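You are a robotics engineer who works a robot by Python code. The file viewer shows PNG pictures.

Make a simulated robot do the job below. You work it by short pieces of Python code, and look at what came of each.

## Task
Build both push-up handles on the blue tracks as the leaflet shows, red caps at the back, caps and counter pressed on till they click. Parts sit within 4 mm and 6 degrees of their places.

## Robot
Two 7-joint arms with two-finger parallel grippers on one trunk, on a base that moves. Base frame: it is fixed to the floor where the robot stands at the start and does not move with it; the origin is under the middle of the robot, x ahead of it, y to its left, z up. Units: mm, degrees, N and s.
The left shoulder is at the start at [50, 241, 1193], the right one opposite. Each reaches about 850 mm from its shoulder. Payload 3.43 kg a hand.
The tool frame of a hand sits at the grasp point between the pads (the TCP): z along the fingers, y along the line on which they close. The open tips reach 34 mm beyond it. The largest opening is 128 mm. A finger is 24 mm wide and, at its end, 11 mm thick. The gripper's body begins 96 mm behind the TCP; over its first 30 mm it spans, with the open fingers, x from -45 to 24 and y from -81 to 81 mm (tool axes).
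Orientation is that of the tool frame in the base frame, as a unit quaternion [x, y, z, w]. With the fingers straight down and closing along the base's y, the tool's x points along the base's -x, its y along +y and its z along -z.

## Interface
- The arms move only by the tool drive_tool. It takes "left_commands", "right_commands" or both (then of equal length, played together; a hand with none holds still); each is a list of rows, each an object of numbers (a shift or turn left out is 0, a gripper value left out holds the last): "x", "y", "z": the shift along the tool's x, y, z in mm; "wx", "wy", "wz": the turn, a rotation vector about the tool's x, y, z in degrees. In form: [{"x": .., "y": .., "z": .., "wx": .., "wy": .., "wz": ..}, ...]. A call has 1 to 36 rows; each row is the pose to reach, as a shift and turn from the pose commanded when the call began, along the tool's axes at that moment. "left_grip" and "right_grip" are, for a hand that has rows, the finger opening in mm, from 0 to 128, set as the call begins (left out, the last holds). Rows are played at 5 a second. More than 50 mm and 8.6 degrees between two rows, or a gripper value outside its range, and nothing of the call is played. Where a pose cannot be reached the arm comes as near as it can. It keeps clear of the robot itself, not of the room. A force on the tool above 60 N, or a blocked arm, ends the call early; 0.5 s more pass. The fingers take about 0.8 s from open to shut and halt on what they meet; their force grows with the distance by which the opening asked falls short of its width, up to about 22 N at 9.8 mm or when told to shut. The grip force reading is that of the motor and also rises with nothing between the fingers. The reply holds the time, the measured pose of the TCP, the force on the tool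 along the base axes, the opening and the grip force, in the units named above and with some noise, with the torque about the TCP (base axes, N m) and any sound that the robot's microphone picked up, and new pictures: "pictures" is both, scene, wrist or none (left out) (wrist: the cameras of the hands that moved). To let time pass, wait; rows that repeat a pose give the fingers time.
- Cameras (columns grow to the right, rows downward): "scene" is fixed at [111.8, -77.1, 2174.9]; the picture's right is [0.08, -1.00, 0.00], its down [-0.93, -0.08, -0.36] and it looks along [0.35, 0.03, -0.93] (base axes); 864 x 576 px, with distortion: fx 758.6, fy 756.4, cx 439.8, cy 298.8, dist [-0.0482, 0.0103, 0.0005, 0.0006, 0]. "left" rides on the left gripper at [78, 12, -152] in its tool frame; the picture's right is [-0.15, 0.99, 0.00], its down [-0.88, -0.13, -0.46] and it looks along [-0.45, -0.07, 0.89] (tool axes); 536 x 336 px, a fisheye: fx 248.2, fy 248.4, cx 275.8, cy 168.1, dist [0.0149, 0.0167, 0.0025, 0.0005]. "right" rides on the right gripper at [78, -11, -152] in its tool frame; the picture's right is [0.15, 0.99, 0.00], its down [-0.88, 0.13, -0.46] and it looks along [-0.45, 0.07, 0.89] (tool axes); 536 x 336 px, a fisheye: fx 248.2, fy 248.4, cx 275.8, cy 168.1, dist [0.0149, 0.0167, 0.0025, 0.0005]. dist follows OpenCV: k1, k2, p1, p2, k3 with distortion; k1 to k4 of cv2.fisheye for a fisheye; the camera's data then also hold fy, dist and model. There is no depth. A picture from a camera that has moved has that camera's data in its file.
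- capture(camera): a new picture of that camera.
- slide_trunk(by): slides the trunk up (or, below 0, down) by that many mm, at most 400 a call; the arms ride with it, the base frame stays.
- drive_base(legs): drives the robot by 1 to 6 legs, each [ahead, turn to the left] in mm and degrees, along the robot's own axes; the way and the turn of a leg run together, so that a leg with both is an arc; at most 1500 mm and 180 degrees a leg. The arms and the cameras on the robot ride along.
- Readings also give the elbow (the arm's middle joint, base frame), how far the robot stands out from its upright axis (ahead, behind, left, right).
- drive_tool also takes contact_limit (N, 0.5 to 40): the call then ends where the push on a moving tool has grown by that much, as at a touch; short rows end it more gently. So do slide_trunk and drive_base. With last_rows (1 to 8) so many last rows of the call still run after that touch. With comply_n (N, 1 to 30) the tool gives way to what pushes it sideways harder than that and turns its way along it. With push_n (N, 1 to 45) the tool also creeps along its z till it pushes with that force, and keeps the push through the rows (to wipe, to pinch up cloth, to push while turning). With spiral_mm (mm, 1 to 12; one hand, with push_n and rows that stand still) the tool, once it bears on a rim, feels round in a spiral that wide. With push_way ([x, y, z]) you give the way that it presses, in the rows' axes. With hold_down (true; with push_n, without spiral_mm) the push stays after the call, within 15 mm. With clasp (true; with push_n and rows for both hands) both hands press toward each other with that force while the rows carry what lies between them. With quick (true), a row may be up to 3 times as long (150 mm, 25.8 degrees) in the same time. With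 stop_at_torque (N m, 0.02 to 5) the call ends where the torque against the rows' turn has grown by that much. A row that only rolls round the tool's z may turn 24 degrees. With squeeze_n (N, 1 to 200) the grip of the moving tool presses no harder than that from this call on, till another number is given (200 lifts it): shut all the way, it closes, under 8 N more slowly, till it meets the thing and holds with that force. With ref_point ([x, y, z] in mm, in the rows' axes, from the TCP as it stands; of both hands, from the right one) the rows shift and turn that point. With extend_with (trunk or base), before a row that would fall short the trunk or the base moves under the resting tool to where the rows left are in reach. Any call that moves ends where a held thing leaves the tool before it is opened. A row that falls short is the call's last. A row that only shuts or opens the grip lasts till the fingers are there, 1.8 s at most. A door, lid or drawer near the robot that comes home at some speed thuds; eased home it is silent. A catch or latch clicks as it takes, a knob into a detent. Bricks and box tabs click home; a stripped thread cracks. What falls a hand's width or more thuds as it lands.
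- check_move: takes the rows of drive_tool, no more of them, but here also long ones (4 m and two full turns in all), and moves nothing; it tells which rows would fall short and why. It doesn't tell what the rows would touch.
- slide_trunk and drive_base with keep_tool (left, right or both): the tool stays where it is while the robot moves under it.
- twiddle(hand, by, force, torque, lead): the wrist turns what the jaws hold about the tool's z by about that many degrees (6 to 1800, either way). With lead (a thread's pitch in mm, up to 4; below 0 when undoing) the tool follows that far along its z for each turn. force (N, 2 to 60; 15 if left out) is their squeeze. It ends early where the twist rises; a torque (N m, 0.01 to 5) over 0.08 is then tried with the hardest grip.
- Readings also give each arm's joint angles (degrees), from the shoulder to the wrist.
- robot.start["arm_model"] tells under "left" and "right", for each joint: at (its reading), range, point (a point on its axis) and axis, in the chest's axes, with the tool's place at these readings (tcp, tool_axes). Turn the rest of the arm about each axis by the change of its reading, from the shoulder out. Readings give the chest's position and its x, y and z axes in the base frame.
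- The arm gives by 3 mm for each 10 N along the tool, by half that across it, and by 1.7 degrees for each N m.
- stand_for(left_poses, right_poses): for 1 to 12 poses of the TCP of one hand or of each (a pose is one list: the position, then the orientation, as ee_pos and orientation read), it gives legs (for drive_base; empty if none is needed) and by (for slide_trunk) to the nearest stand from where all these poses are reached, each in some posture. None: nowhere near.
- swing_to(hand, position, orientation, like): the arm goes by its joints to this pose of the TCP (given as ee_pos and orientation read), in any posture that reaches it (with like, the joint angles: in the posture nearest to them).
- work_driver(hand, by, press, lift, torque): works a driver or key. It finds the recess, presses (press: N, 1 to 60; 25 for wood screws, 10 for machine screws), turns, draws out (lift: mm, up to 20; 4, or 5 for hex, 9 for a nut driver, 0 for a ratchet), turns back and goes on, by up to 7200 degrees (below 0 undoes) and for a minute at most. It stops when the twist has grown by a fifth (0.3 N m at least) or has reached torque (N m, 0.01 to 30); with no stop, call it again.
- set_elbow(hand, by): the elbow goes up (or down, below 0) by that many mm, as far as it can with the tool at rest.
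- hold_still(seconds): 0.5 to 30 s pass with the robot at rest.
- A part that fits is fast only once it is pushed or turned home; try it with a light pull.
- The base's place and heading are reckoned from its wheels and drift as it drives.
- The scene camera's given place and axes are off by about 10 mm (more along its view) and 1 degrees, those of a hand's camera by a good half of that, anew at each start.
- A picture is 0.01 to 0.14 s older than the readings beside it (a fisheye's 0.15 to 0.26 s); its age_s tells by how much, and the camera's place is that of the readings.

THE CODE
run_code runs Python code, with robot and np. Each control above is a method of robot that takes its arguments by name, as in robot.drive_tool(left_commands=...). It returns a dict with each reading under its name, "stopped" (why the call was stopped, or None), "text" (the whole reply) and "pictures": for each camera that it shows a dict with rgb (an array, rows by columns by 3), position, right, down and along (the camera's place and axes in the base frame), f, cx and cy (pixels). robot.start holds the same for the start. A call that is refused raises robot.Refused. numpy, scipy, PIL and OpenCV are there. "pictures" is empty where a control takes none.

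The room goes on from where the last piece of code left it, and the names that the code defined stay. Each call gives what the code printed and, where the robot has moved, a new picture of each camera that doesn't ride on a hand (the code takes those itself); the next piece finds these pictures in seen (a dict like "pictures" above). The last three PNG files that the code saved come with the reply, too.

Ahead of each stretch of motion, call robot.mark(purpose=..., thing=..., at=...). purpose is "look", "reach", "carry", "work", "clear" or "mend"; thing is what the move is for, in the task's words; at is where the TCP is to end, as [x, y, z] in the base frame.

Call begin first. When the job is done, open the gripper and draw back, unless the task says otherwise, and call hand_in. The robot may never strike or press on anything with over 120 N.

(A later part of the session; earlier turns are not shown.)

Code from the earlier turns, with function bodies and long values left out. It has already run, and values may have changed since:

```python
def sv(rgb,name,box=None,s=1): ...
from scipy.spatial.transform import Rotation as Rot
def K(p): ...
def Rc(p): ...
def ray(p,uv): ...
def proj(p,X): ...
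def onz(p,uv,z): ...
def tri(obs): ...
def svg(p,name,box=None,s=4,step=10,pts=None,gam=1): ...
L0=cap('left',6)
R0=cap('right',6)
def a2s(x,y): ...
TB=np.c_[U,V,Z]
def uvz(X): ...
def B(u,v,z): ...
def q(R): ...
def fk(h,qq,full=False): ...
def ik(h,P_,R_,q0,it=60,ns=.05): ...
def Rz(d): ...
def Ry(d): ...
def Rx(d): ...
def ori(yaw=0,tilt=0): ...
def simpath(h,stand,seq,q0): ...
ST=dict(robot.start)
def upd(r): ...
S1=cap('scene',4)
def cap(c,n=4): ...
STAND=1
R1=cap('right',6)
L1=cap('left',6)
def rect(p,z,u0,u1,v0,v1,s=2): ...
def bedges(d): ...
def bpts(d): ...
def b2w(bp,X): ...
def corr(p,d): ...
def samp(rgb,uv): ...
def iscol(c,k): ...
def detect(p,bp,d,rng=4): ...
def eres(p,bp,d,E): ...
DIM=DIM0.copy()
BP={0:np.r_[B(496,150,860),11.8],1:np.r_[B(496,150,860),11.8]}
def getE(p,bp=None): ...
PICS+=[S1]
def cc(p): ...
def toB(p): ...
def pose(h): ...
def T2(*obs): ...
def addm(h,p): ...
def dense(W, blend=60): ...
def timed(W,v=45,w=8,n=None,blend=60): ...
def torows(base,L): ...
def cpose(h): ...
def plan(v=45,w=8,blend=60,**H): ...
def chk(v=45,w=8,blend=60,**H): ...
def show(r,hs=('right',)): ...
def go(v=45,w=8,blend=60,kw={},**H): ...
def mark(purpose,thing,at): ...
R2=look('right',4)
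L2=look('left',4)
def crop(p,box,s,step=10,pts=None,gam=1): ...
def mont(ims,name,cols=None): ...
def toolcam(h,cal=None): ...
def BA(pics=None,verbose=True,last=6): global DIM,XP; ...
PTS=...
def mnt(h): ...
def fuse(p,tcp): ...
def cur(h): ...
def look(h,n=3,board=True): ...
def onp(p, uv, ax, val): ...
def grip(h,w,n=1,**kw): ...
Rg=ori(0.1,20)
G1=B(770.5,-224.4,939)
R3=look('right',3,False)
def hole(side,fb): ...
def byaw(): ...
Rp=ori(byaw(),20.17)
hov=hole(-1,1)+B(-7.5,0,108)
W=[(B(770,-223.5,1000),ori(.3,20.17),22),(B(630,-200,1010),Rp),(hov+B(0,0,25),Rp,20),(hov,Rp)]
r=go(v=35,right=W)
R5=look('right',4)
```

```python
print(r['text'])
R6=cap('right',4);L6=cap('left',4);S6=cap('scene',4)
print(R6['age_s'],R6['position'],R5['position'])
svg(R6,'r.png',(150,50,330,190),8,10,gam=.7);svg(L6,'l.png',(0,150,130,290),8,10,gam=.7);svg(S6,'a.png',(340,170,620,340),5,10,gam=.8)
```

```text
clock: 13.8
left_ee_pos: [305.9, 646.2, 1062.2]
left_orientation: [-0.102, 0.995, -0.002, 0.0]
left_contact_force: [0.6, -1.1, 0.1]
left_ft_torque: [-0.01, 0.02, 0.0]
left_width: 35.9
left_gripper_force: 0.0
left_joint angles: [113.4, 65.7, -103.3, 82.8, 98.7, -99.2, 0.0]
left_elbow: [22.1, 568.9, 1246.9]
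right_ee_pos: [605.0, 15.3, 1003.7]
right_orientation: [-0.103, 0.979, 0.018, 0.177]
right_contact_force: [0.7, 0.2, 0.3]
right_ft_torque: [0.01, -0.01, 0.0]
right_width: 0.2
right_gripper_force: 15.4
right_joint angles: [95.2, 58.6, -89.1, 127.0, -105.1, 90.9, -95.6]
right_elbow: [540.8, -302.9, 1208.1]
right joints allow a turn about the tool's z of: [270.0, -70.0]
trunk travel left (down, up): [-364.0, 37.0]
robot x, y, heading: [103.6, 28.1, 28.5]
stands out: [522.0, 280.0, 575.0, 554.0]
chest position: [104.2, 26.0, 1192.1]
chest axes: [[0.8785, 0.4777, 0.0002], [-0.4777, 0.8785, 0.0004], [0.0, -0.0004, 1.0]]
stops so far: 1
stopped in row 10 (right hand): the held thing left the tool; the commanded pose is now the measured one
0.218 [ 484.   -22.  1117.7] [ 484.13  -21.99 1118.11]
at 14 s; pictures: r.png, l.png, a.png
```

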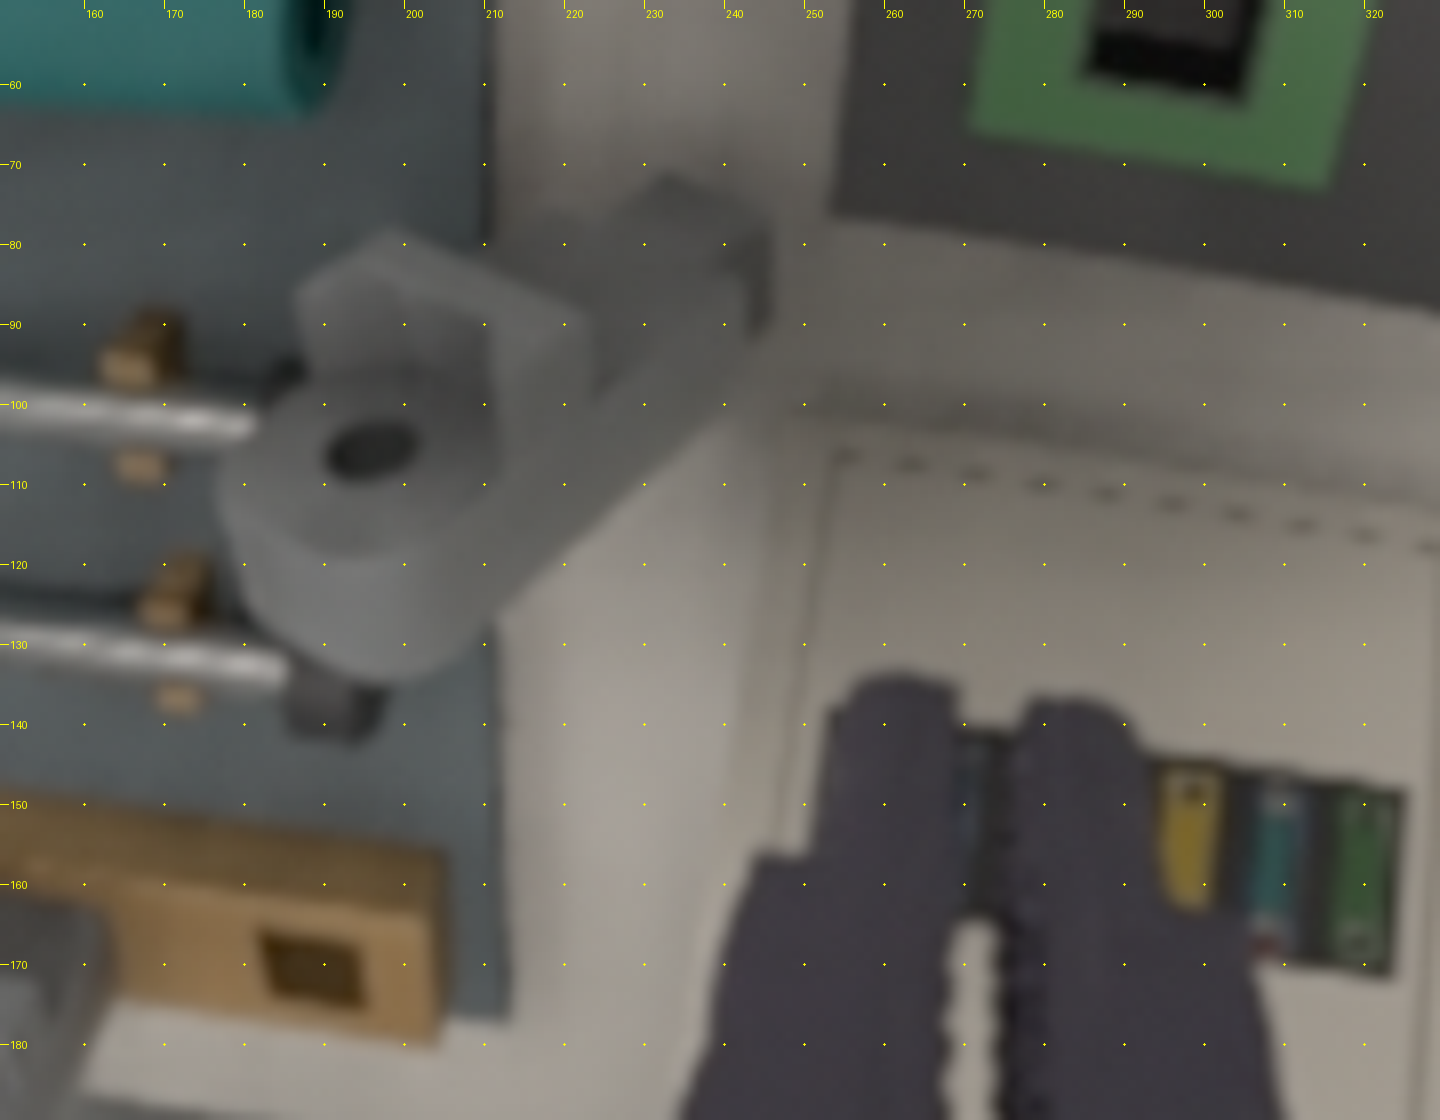

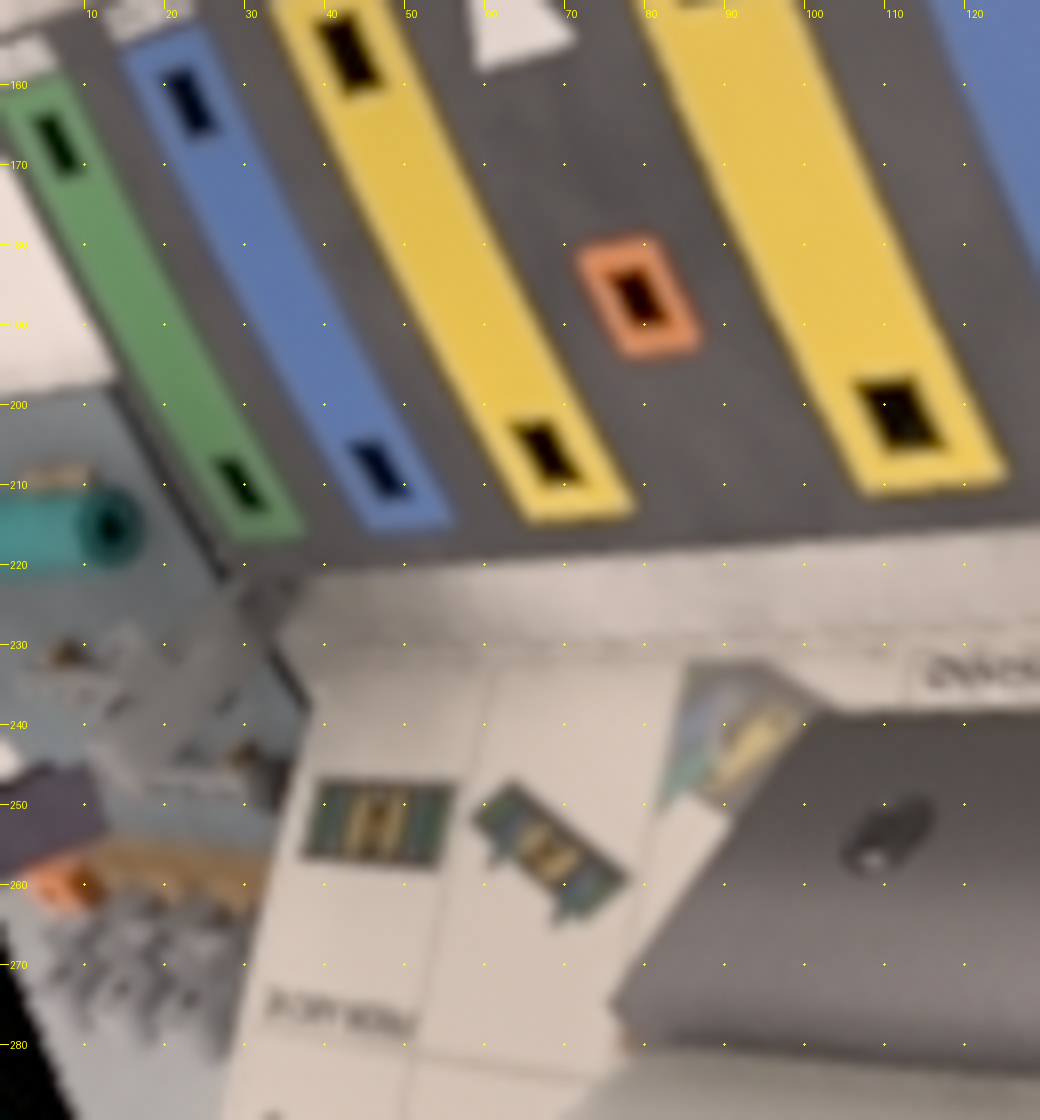

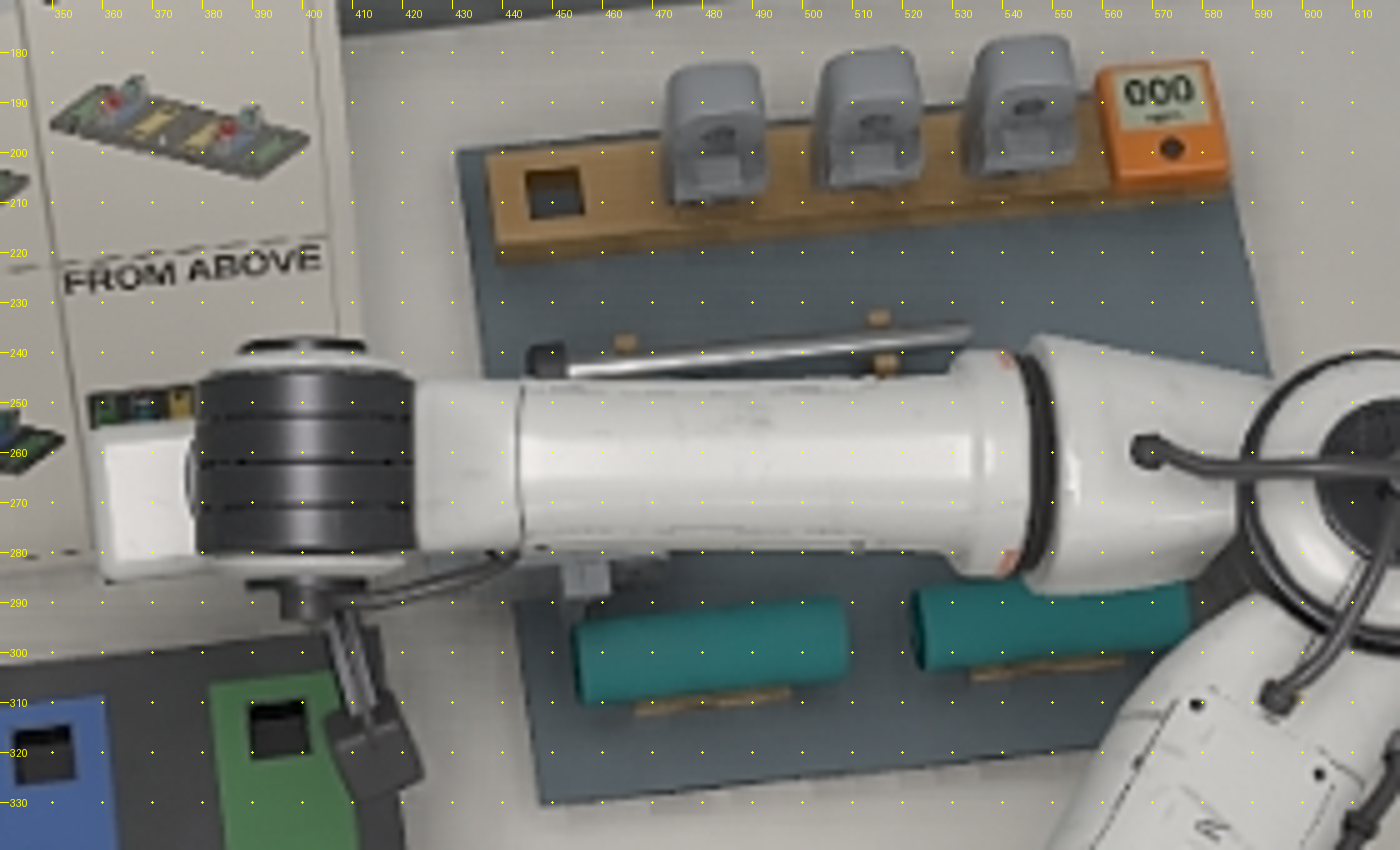

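```python
t=B(630,-225,990)
mark('mend','dropped handle post',t)
r=go(v=30,right=[(t,ori(0,5))],kw=dict(right_grip=70))
R7=look('right',4);L7=look('left',3)
svg(R7,'r.png',None,3,20,gam=.8);svg(R7,'a.png',(190,50,360,200),8,10,gam=.7);svg(L7,'l.png',(0,190,100,290),8,10,gam=.7)
```

```text
right uvz [ 627.8  -223.81  990.4 ] ypr [ 0.03 -5.2   0.15] F [ 0.11 -0.43 -0.2 ] T [-0.02  0.    0.02] w 69.6 0.0 q [92.8, 72.1, -87.0, 109.6, -91.5, 91.9, -125.9] elb [ 417.19 -453.91 1198.3 ]
t 15.4 chest z 1192.1 stopped None ["right joints allow a turn about the tool's z of: [290.0, -40.0]", 'stops so far: 1']
(160, 158, np.float64(0.15), array([ 3.63,  0.73, -0.49, -0.34, -0.05,  0.08,  0.4 ]))
(372, 371, np.float64(0.142), array([ 1.53, -1.45, -0.67, -0.07, -0.09,  0.21,  0.31]))
at 15 s; pictures: scene, r.png, a.png, l.png
```

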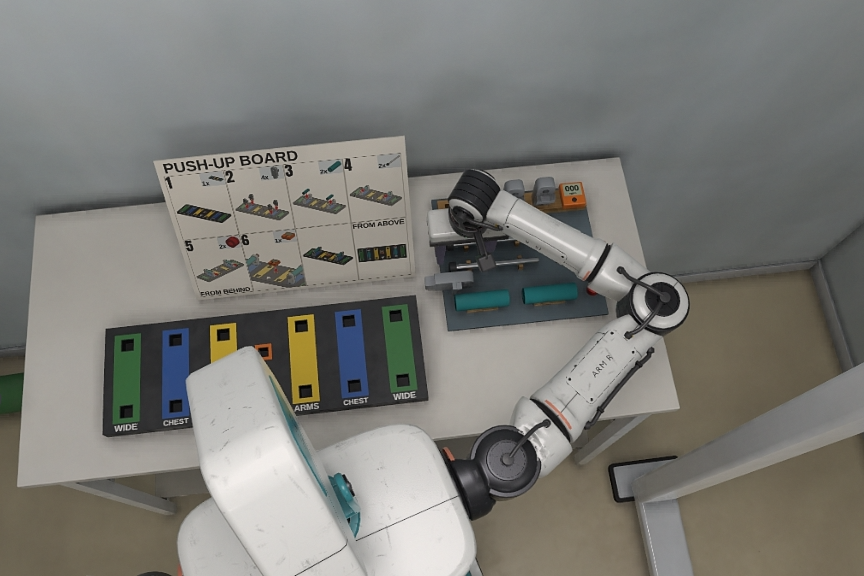

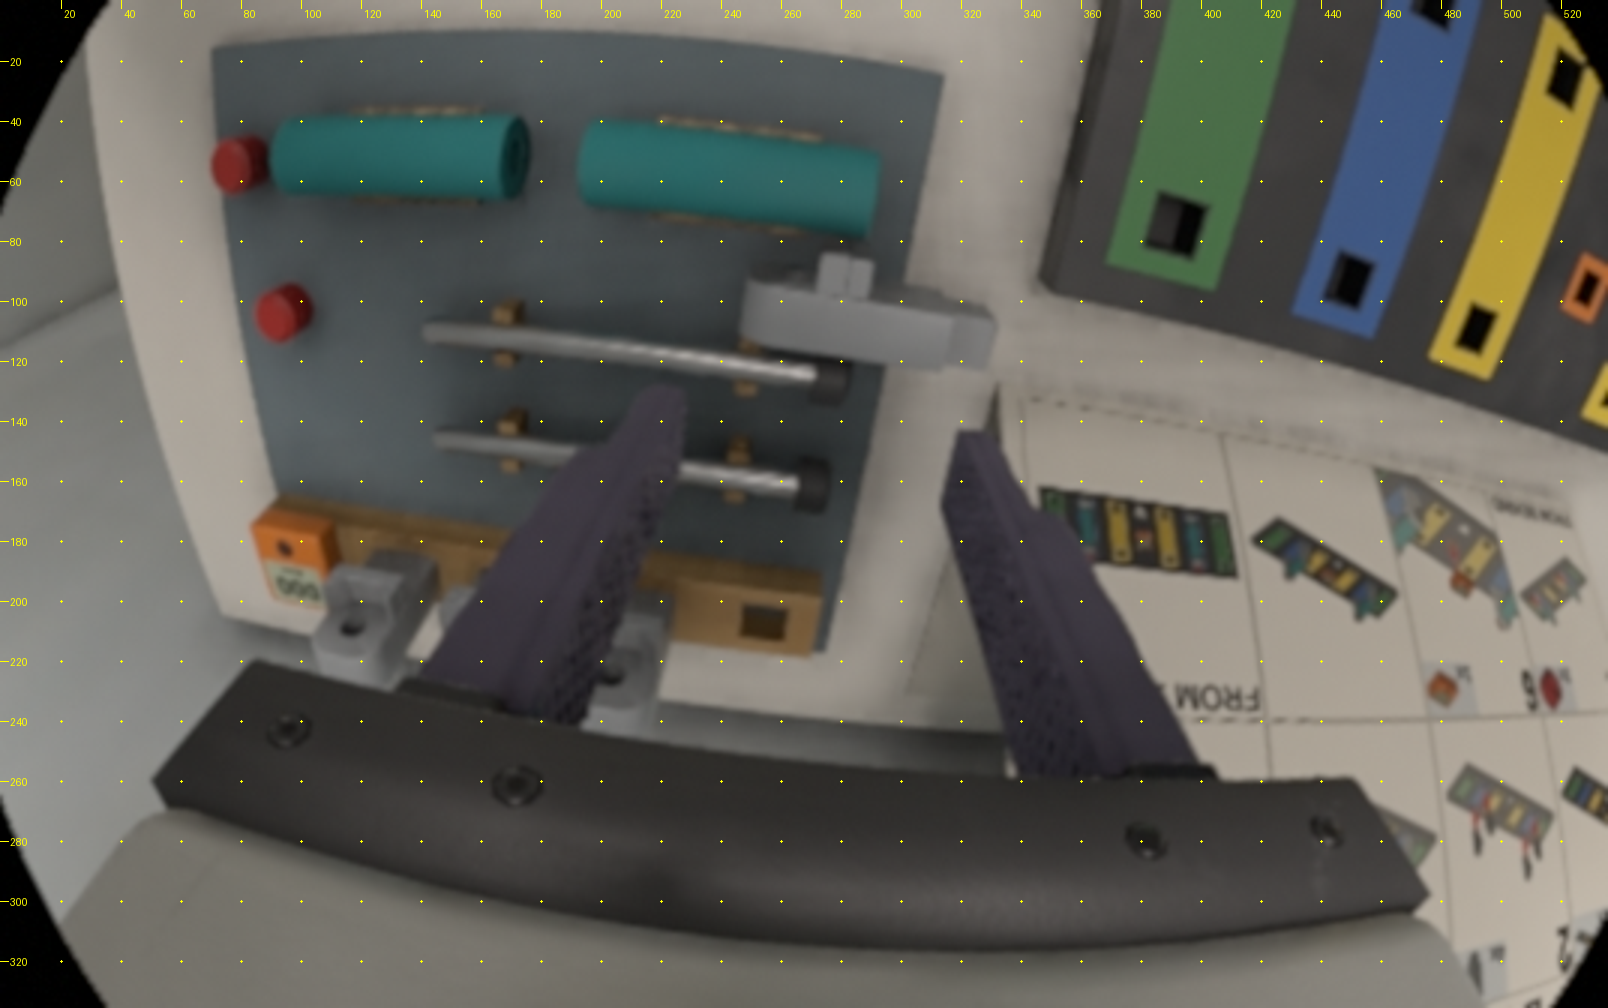

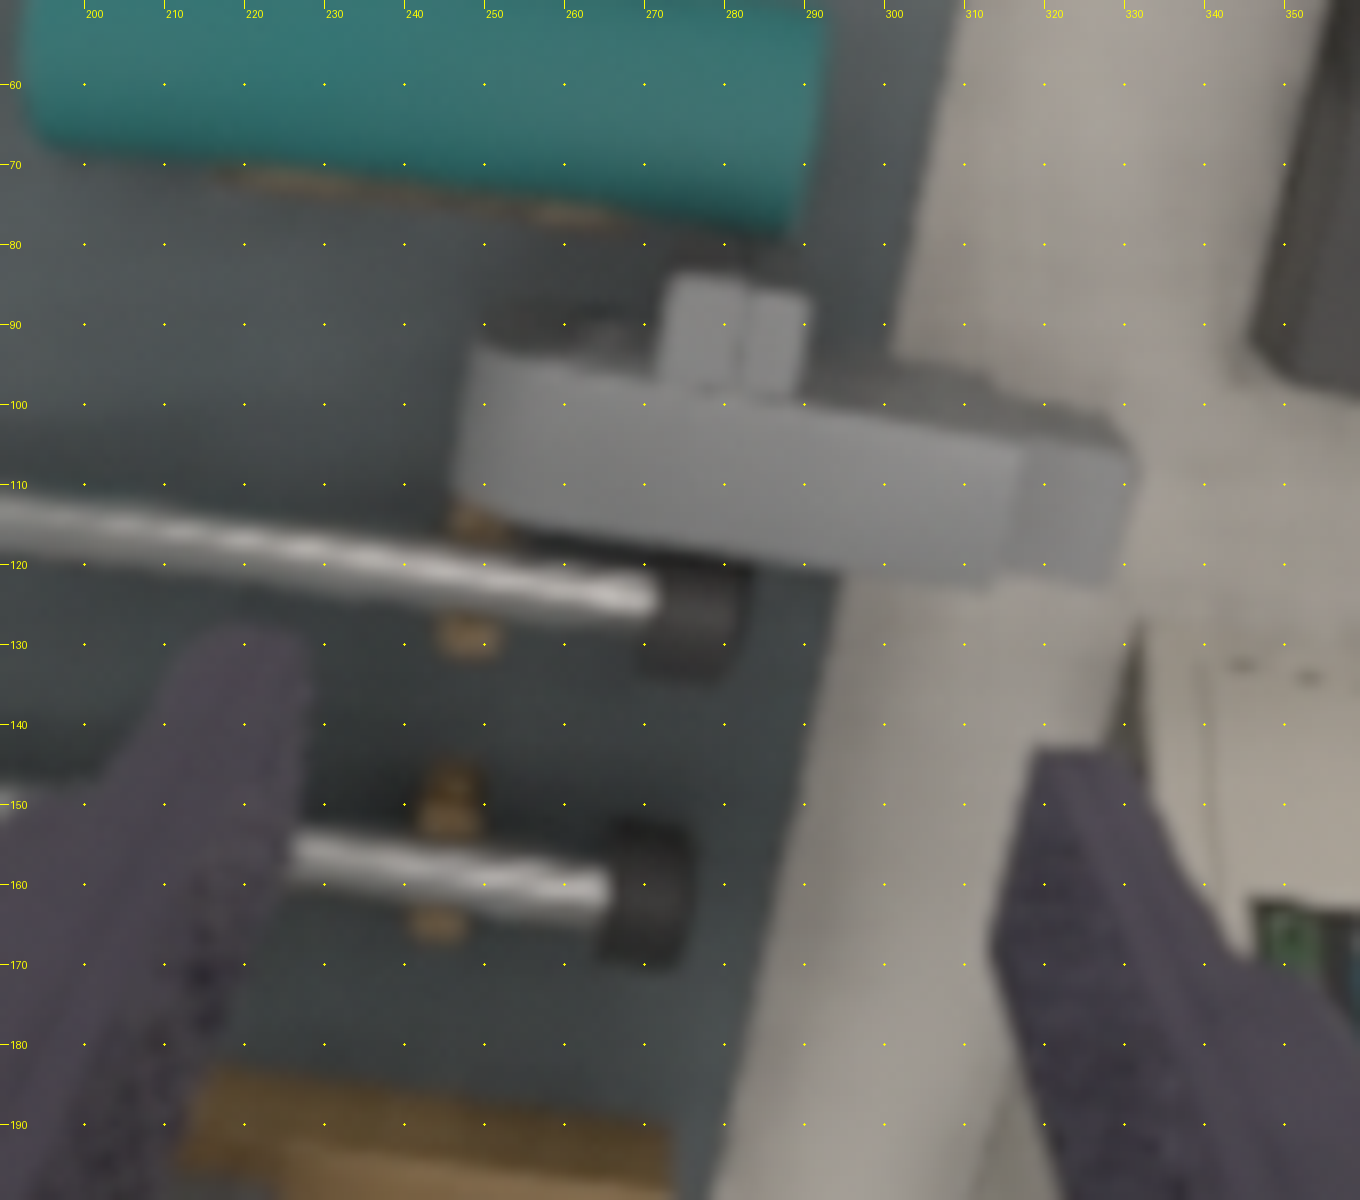

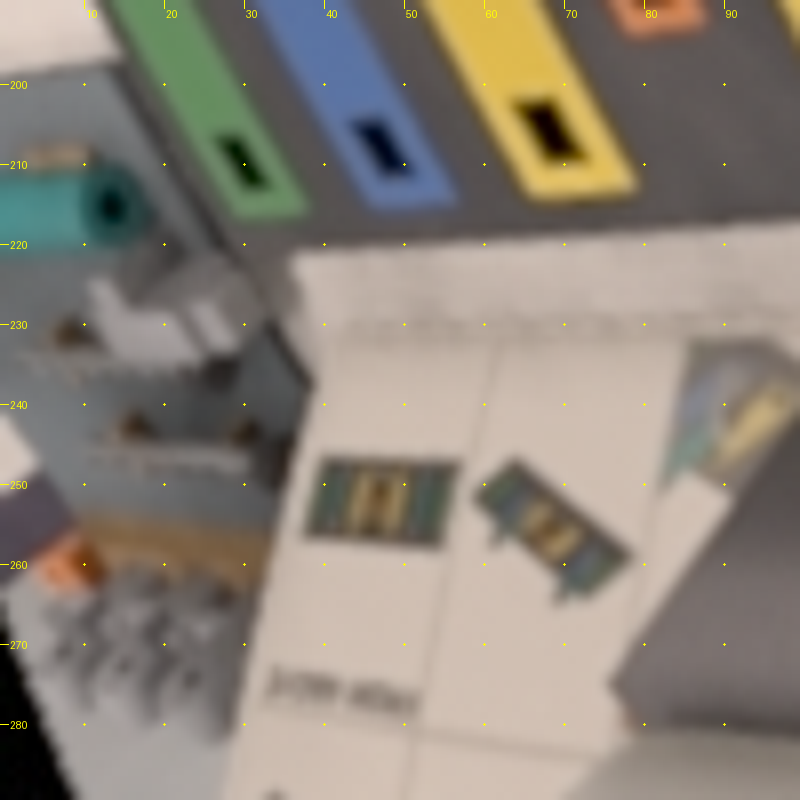

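```python
PTS['btn']+=[(R5,(63.7,153.7)),(R7,(94.8,182.8))];PTS['trayFL']+=[(R7,(314.5,24.3)),(R5,(212,5.5))];PTS['trayBL']+=[(R7,(274.7,217)),(R5,(213.2,177))]
PTS['cr3']+=[(R7,(245.5,151.8)),(R5,(170,126))];PTS['cr4']+=[(R7,(244.2,164.7)),(R5,(171.7,136.7))]
PTS['trayFR']=[(R7,(70,15.5)),(R1,(79.3,47)),(S1,a2s(1320,1072))]
PTS['tabBR']+=[(R7,(74,204.5)),(R5,(58,167))]
BA(verbose=2)
print('post top side',onp(R7,[(249,93),(246,112),(317,105.3),(313.5,123),(273,83.7),(291,86.5),(271.5,97),(289,99.5),(260,116),(260,95.3),(293,121)],2,880))
print('peg',onp(R7,[(317,106),(331.5,108),(328,122),(314,121.7)],2,872.5))
print('head top',onp(R7,[(250,89)],2,862))
print('cradle',onp(R7,[(249.5,115),(248,129.3)],2,866))
print('pin',onp(R7,[(271,124),(141,109.7),(282,125),(275,135),(265,161),(145,145.5),(276,162),(270,171),(271,151.5)],2,861))
print('grip',onp(R7,[(288,78.5),(293,49.5),(195,67),(198,39.5)],2,864))
def rc(p): return corr(cc(p),p.get('e',np.zeros(7)))
S7=cap('scene',3);S7['stand']=0
rect(rc(R7),880,560,680,-280,-120,9).save('a.png');rect(rc(R7),864,530,730,-510,-120,4).save('r.png');svg(S7,'l.png',(410,240,500,320),12,10,gam=.8)
```

```text
cost 265.1 fing [ 1.1   0.27  1.12 -0.41]
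left [-2.34  6.82  0.99  0.38  0.78 -0.08] [0.25 0.65 0.92 0.06 0.04 0.05]
right [ 2.08 -1.62  3.54 -0.27  0.43 -0.27] [0.28 0.63 0.92 0.07 0.06 0.05]
scene [ -3.41   0.17 -30.06   0.01   0.99  -0.84] [2.6  4.02 1.33 0.18 0.13 0.11]
dim [ 72.2  160.48 248.83  23.94  83.22  62.64  11.39  20.01   9.04  15.04] [0.06 0.1  0.14]
bp {0: array([498.28, 152.95, 864.91,  12.19]), 1: array([498.21, 152.16, 864.91,  12.2 ])} [0.94 0.83 0.42 0.08 0.65 0.26 0.04]
left 371 [-1.06  0.4   0.4  -0.02  0.3  -0.23  0.32]
right 0 [-0.24 -0.26 -0.01  0.05 -0.13  0.09 -0.  ]
right 173 [-0.09 -0.13  0.2   0.   -0.07 -0.06  0.42]
left 370 [ 0.72 -0.37 -0.04  0.08  0.03  0.03  0.31]
right 158 [ 1.45  0.49  0.12 -0.21  0.22  0.16  0.41]
left 371 [ 0.23 -0.2  -0.14  0.02 -0.07  0.13  0.31]
btn [ 758.87 -468.18  887.44] [0.97 1.21 1.25] [0.3, 0.1, 0.8, 0.7, 0.1, 0.1]
cr1 [ 689.09 -345.54  864.81] [0.76 1.04 2.  ] [0.4, 0.4, 0.8, 0.5]
cr2 [ 708.54 -346.24  863.34] [0.98 1.15 2.23] [0.8, 0.1, 0.5, 0.3]
cr3 [ 688.83 -245.77  864.97] [0.64 0.37 1.37] [0.2, 1.0, 0.2, 0.8, 0.4]
cr4 [ 707.33 -245.61  866.02] [0.77 0.38 1.48] [0.0, 0.9, 0.4, 0.9, 0.3]
trayBL [ 807.96 -191.48  847.58] [1.38 0.41 1.65] [0.4, 0.2, 0.7, 0.9, 0.5, 0.4]
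trayFL [ 529.37 -191.47  845.22] [0.39 0.41 1.14] [0.5, 0.4, 0.4, 0.2, 0.2]
tabBR [ 872.01 -595.57  841.01] [1.69 1.81 1.81] [0.9, 1.0, 0.6, 0.8, 0.6]
h1 [ 762.82 -225.3   924.49] [1.03 0.37 1.23] [0.1, 0.1, 0.2, 0.1]
h2 [ 763.39 -285.61  923.86] [1.22 0.67 1.45] [0.4, 0.3, 0.2, 0.3]
h3 [ 762.39 -345.45  925.1 ] [1.3  1.08 1.56] [0.2, 0.6, 0.4, 0.2]
trayFR [ 529.11 -500.27  847.98] [0.61 1.41 1.86] [0.1, 0.4, 0.4]
post top side [[ 610.05 -249.32  880.  ]
 [ 631.49 -250.16  880.  ]
 [ 612.05 -176.86  880.  ]
 [ 632.66 -176.13  880.  ]
 [ 596.67 -226.25  880.  ]
 [ 596.68 -207.68  880.  ]
 [ 611.03 -225.65  880.  ]
 [ 610.87 -207.26  880.  ]
 [ 633.91 -234.72  880.  ]
 [ 610.95 -237.7   880.  ]
 [ 634.13 -198.71  880.  ]]
peg [[ 615.08 -175.03  872.5 ]
 [ 614.33 -158.53  872.5 ]
 [ 631.37 -158.37  872.5 ]
 [ 633.86 -174.25  872.5 ]]
head top [[ 610.52 -250.01  862.  ]]
cradle [[ 639.8  -246.84  866.  ]
 [ 657.75 -246.67  866.  ]]
pin [[ 649.26 -220.93  861.  ]
 [ 649.74 -384.86  861.  ]
 [ 648.52 -208.01  861.  ]
 [ 662.63 -214.13  861.  ]
 [ 700.48 -221.15  861.  ]
 [ 700.66 -384.22  861.  ]
 [ 699.79 -207.13  861.  ]
 [ 714.53 -212.73  861.  ]
 [ 685.7  -215.6   861.  ]]
grip [[ 592.14 -210.88  864.  ]
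 [ 560.12 -211.09  864.  ]
 [ 591.65 -313.11  864.  ]
 [ 561.16 -311.66  864.  ]]
at 15 s; pictures: a.png, r.png, l.png
```

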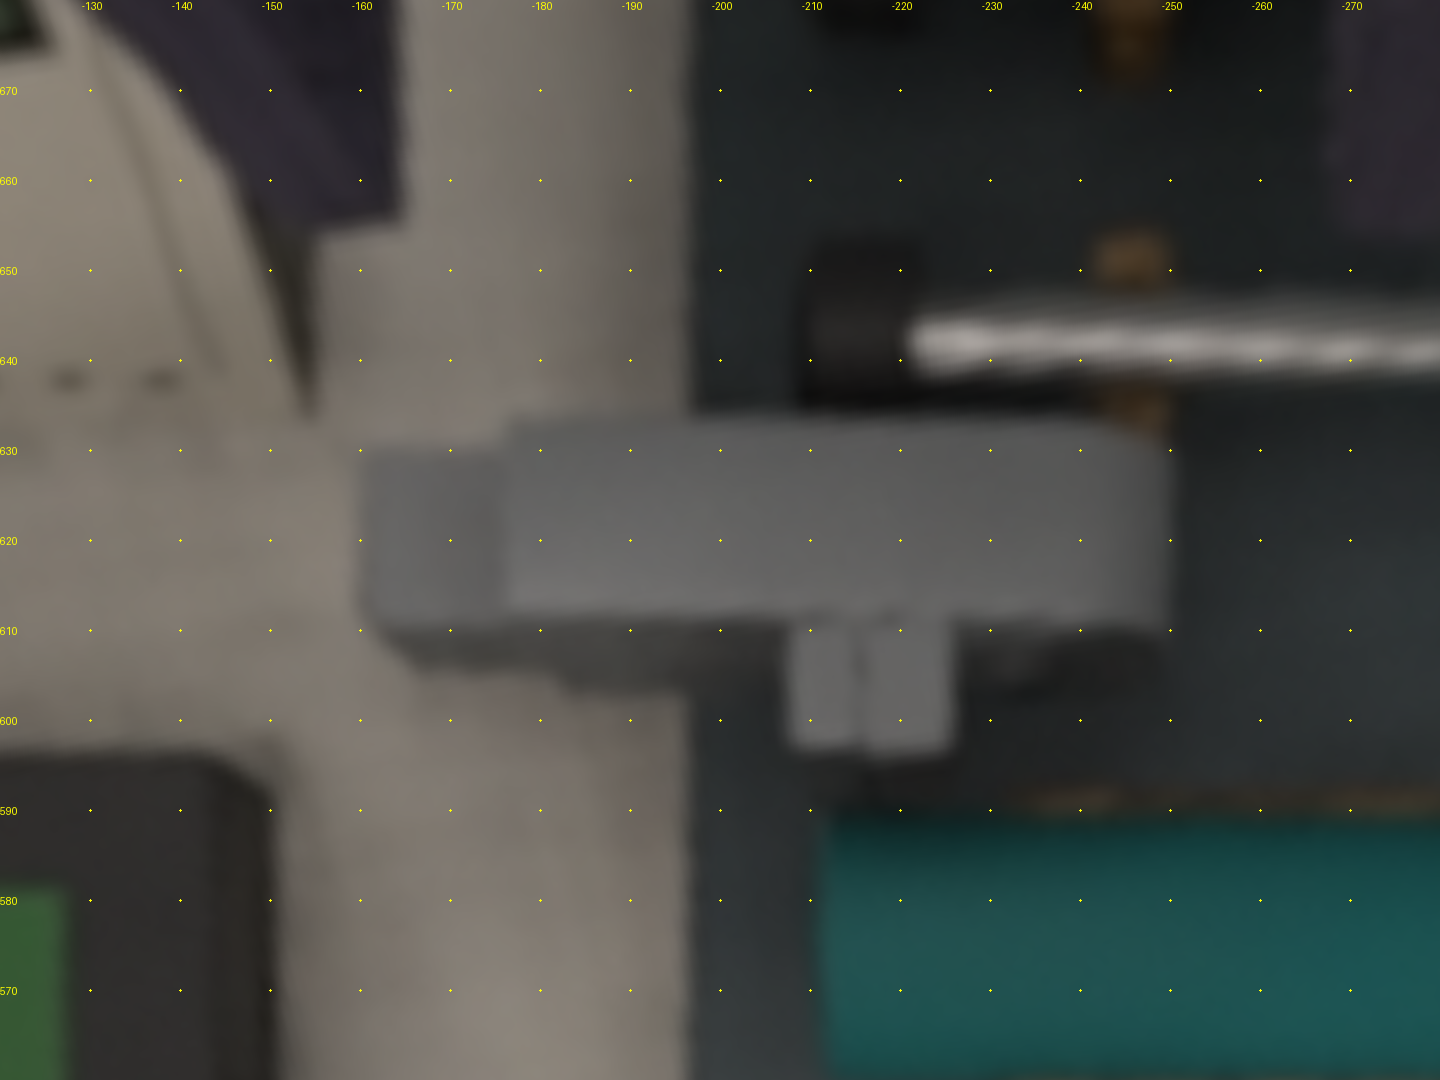

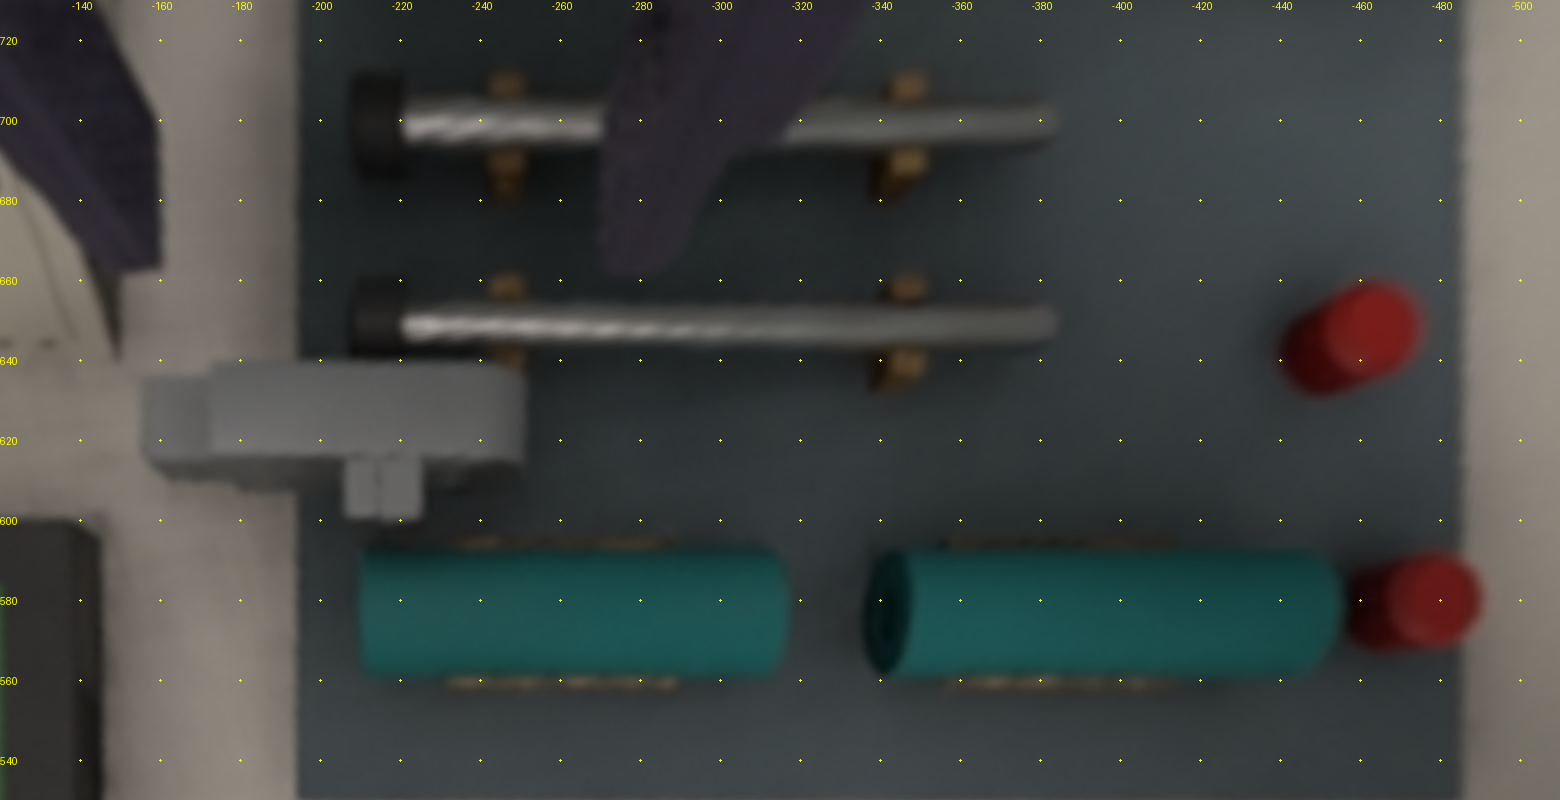

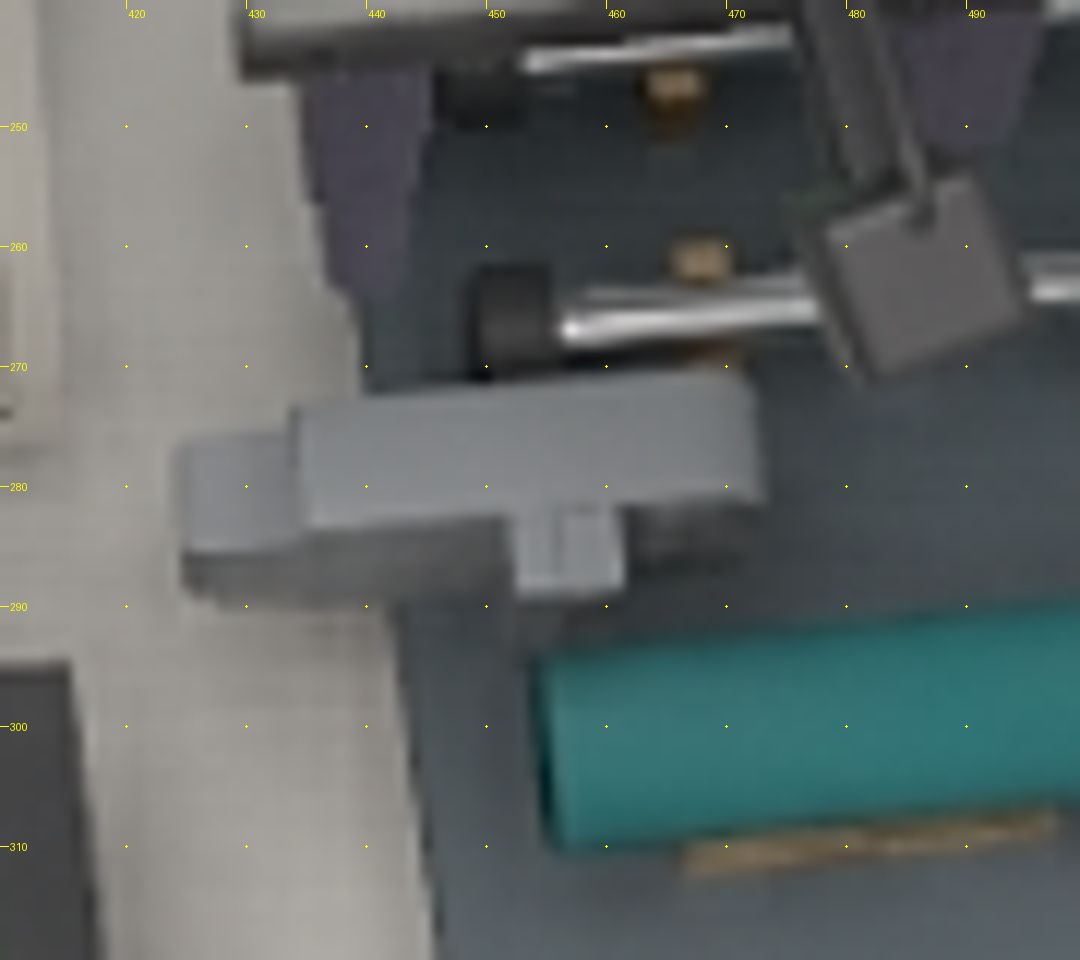

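```python
from scipy.spatial.transform import Slerp
def timed(W,v=45,w=8,n=None,blend=60):
    D=dense(W,blend);Pp=np.array([d[0] for d in D]);Rr=Rot.from_matrix([d[1] for d in D])
    ds=np.maximum(np.linalg.norm(np.diff(Pp,axis=0),axis=1)/v,np.degrees((Rr[1:]*Rr[:-1].inv()).magnitude())/w)+1e-7
    s=np.r_[0,np.cumsum(ds)]
    def prof(n):
        k=np.arange(n);return np.minimum(np.minimum(1,(k+1)/2.5),np.interp(n-k,[1,2,3,4],[.04,.3,.7,1]))
    if n is None:
        n=2
        while prof(n).sum()<s[-1]: n+=1
    sp=prof(n);ss=np.clip(np.cumsum(sp)/sp.sum()*s[-1],0,s[-1])
    return list(zip(np.array([np.interp(ss,s,Pp[:,i]) for i in range(3)]).T,Slerp(s,Rr)(ss).as_matrix()))
def stand():
    x,y,hd=ST['robot x, y, heading'];u_=uvz([x,y,0]);return (u_[0],u_[1],hd-11.8,ST['chest position'][2])
Rk=ori(90,30);Gk=B(622.7,-197.2,891.4);prek=Gk-Rk[:,2]*45
Rl=ori(-90,-60)
ax=B(0,1,-1)/np.sqrt(2)
def rot(ax,d): return Rot.from_rotvec(np.array(ax)*np.radians(d)).as_matrix()
seq=[('a',(628,-224,990),ori(-90,0)),('b',(625,-224,975),TB@Rx(10)@TB.T@ori(-180,0)),('pre',uvz(prek),Rk),('g',uvz(Gk),Rk),('up',(620,-200,950),Rk),
('m',(520,0,980),rot(ax,-90)@Rk),('LF',(436,285,930),Rl),('LF',(436,285,895),Rl)]
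simpath('right',stand(),seq,ST['right_joint angles'])
chk(right=[(B(*p),R) for n,p,R in seq])
```

```text
a [ 104.   69. -101.  104.  -85.   91.  -39.] 0.0 elb [ 425. -446. 1220.]
b [ 98.  76. -97. 105. -81.  84.  45.] 0.0 elb [ 401. -466. 1203.]
pre [ 81.  83. -90. 100. -66.  66. 116.] 0.0 elb [ 366. -487. 1183.]
g [ 71.  79. -85. 100. -69.  60. 117.] 0.0 elb [ 380. -478. 1168.]
up [ 73.  82. -78. 103. -68.  68. 122.] 0.0 elb [ 370. -484. 1178.]
m [  65.   72.  -77.  140. -118.   44.   97.] 0.0 elb [ 408. -457. 1149.]
LF [  46.   16.  -72.  109. -138.   45.   10.] 0.0 elb [ 458. -213.  987.]
LF [  37.   14.  -67.  105. -139.   45.   -0.] 0.0 elb [ 421. -213.  952.]
61 right hand would fall short: row 15, 16, 17, 18, 19, 20, 21, 22, 23, 24, 25, 26, 27, 28, 29 (row 15: joint 7 at its end (1 is at the shoulder); short by 2.0 mm and 124.0 degrees; another posture of the arm reaches the last pose; with extend_with the robot looks for a place from which the rows are in reach)
at 15 s; pictures: scene
```

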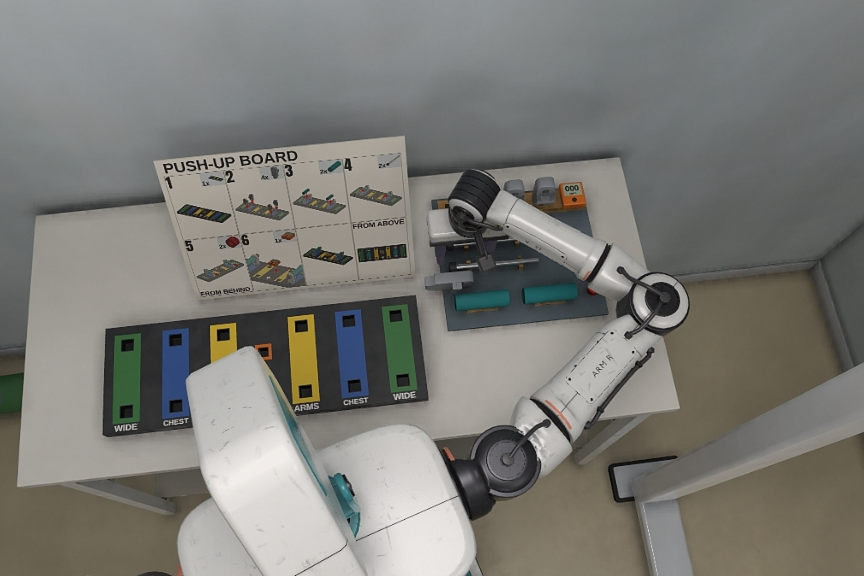

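```python
def torows(base,L):
    P0,R0_=base;rows=[];prev=np.zeros(3)
    for p,R in L:
        d=R0_.T@(p-P0);w=np.degrees(Rot.from_matrix(R0_.T@R).as_rotvec());n=np.linalg.norm(w)
        if n>1e-6:
            alt=w-360*w/n
            if np.linalg.norm(alt-prev)<np.linalg.norm(w-prev): w=alt
        prev=w;rows.append(dict(zip(['x','y','z','wx','wy','wz'],map(float,np.r_[d,w]))))
    return rows
def chk(v=45,w=8,blend=60,**H):
    c,L,n=plan(v,w,blend,**H);ii=np.unique(np.round(np.linspace(0,n-1,min(n,36))).astype(int))
    t=robot.check_move(**{h+'_commands':torows(c[h],[L[h][i] for i in ii]) for h in H})['text'];print(n,t);return t.startswith('every row')
ok=chk(right=[(B(*p),R) for n,p,R in seq])
if ok:
    mark('mend','dropped handle post',prek)
    r=go(w=14,right=[(B(*p),R) for n,p,R in seq[:3]],kw=dict(right_grip=34,quick=True))
    R8=look('right',4)
    svg(R8,'r.png',None,3,20,gam=.8);rect(rc(R8),880,560,680,-280,-120,9).save('a.png')
```

```text
61 every row is in reach
right uvz [ 624.34 -220.33  931.2 ] ypr [ 90.01 -29.77   0.14] F [ 0.88 -0.18  0.4 ] T [-0.02  0.02  0.  ] w 33.6 0.1 q [82.4, 82.5, -91.9, 99.7, -65.7, 65.7, 116.3] elb [ 369.64 -489.84 1184.  ]
t 20.4 chest z 1192.1 stopped None ["right joints allow a turn about the tool's z of: [50.0, -290.0]", 'stops so far: 1']
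(127, 125, np.float64(0.205), array([-1.96, -0.06,  0.77,  0.03,  0.44, -0.09,  0.34]))
at 20 s; pictures: scene, r.png, a.png
```

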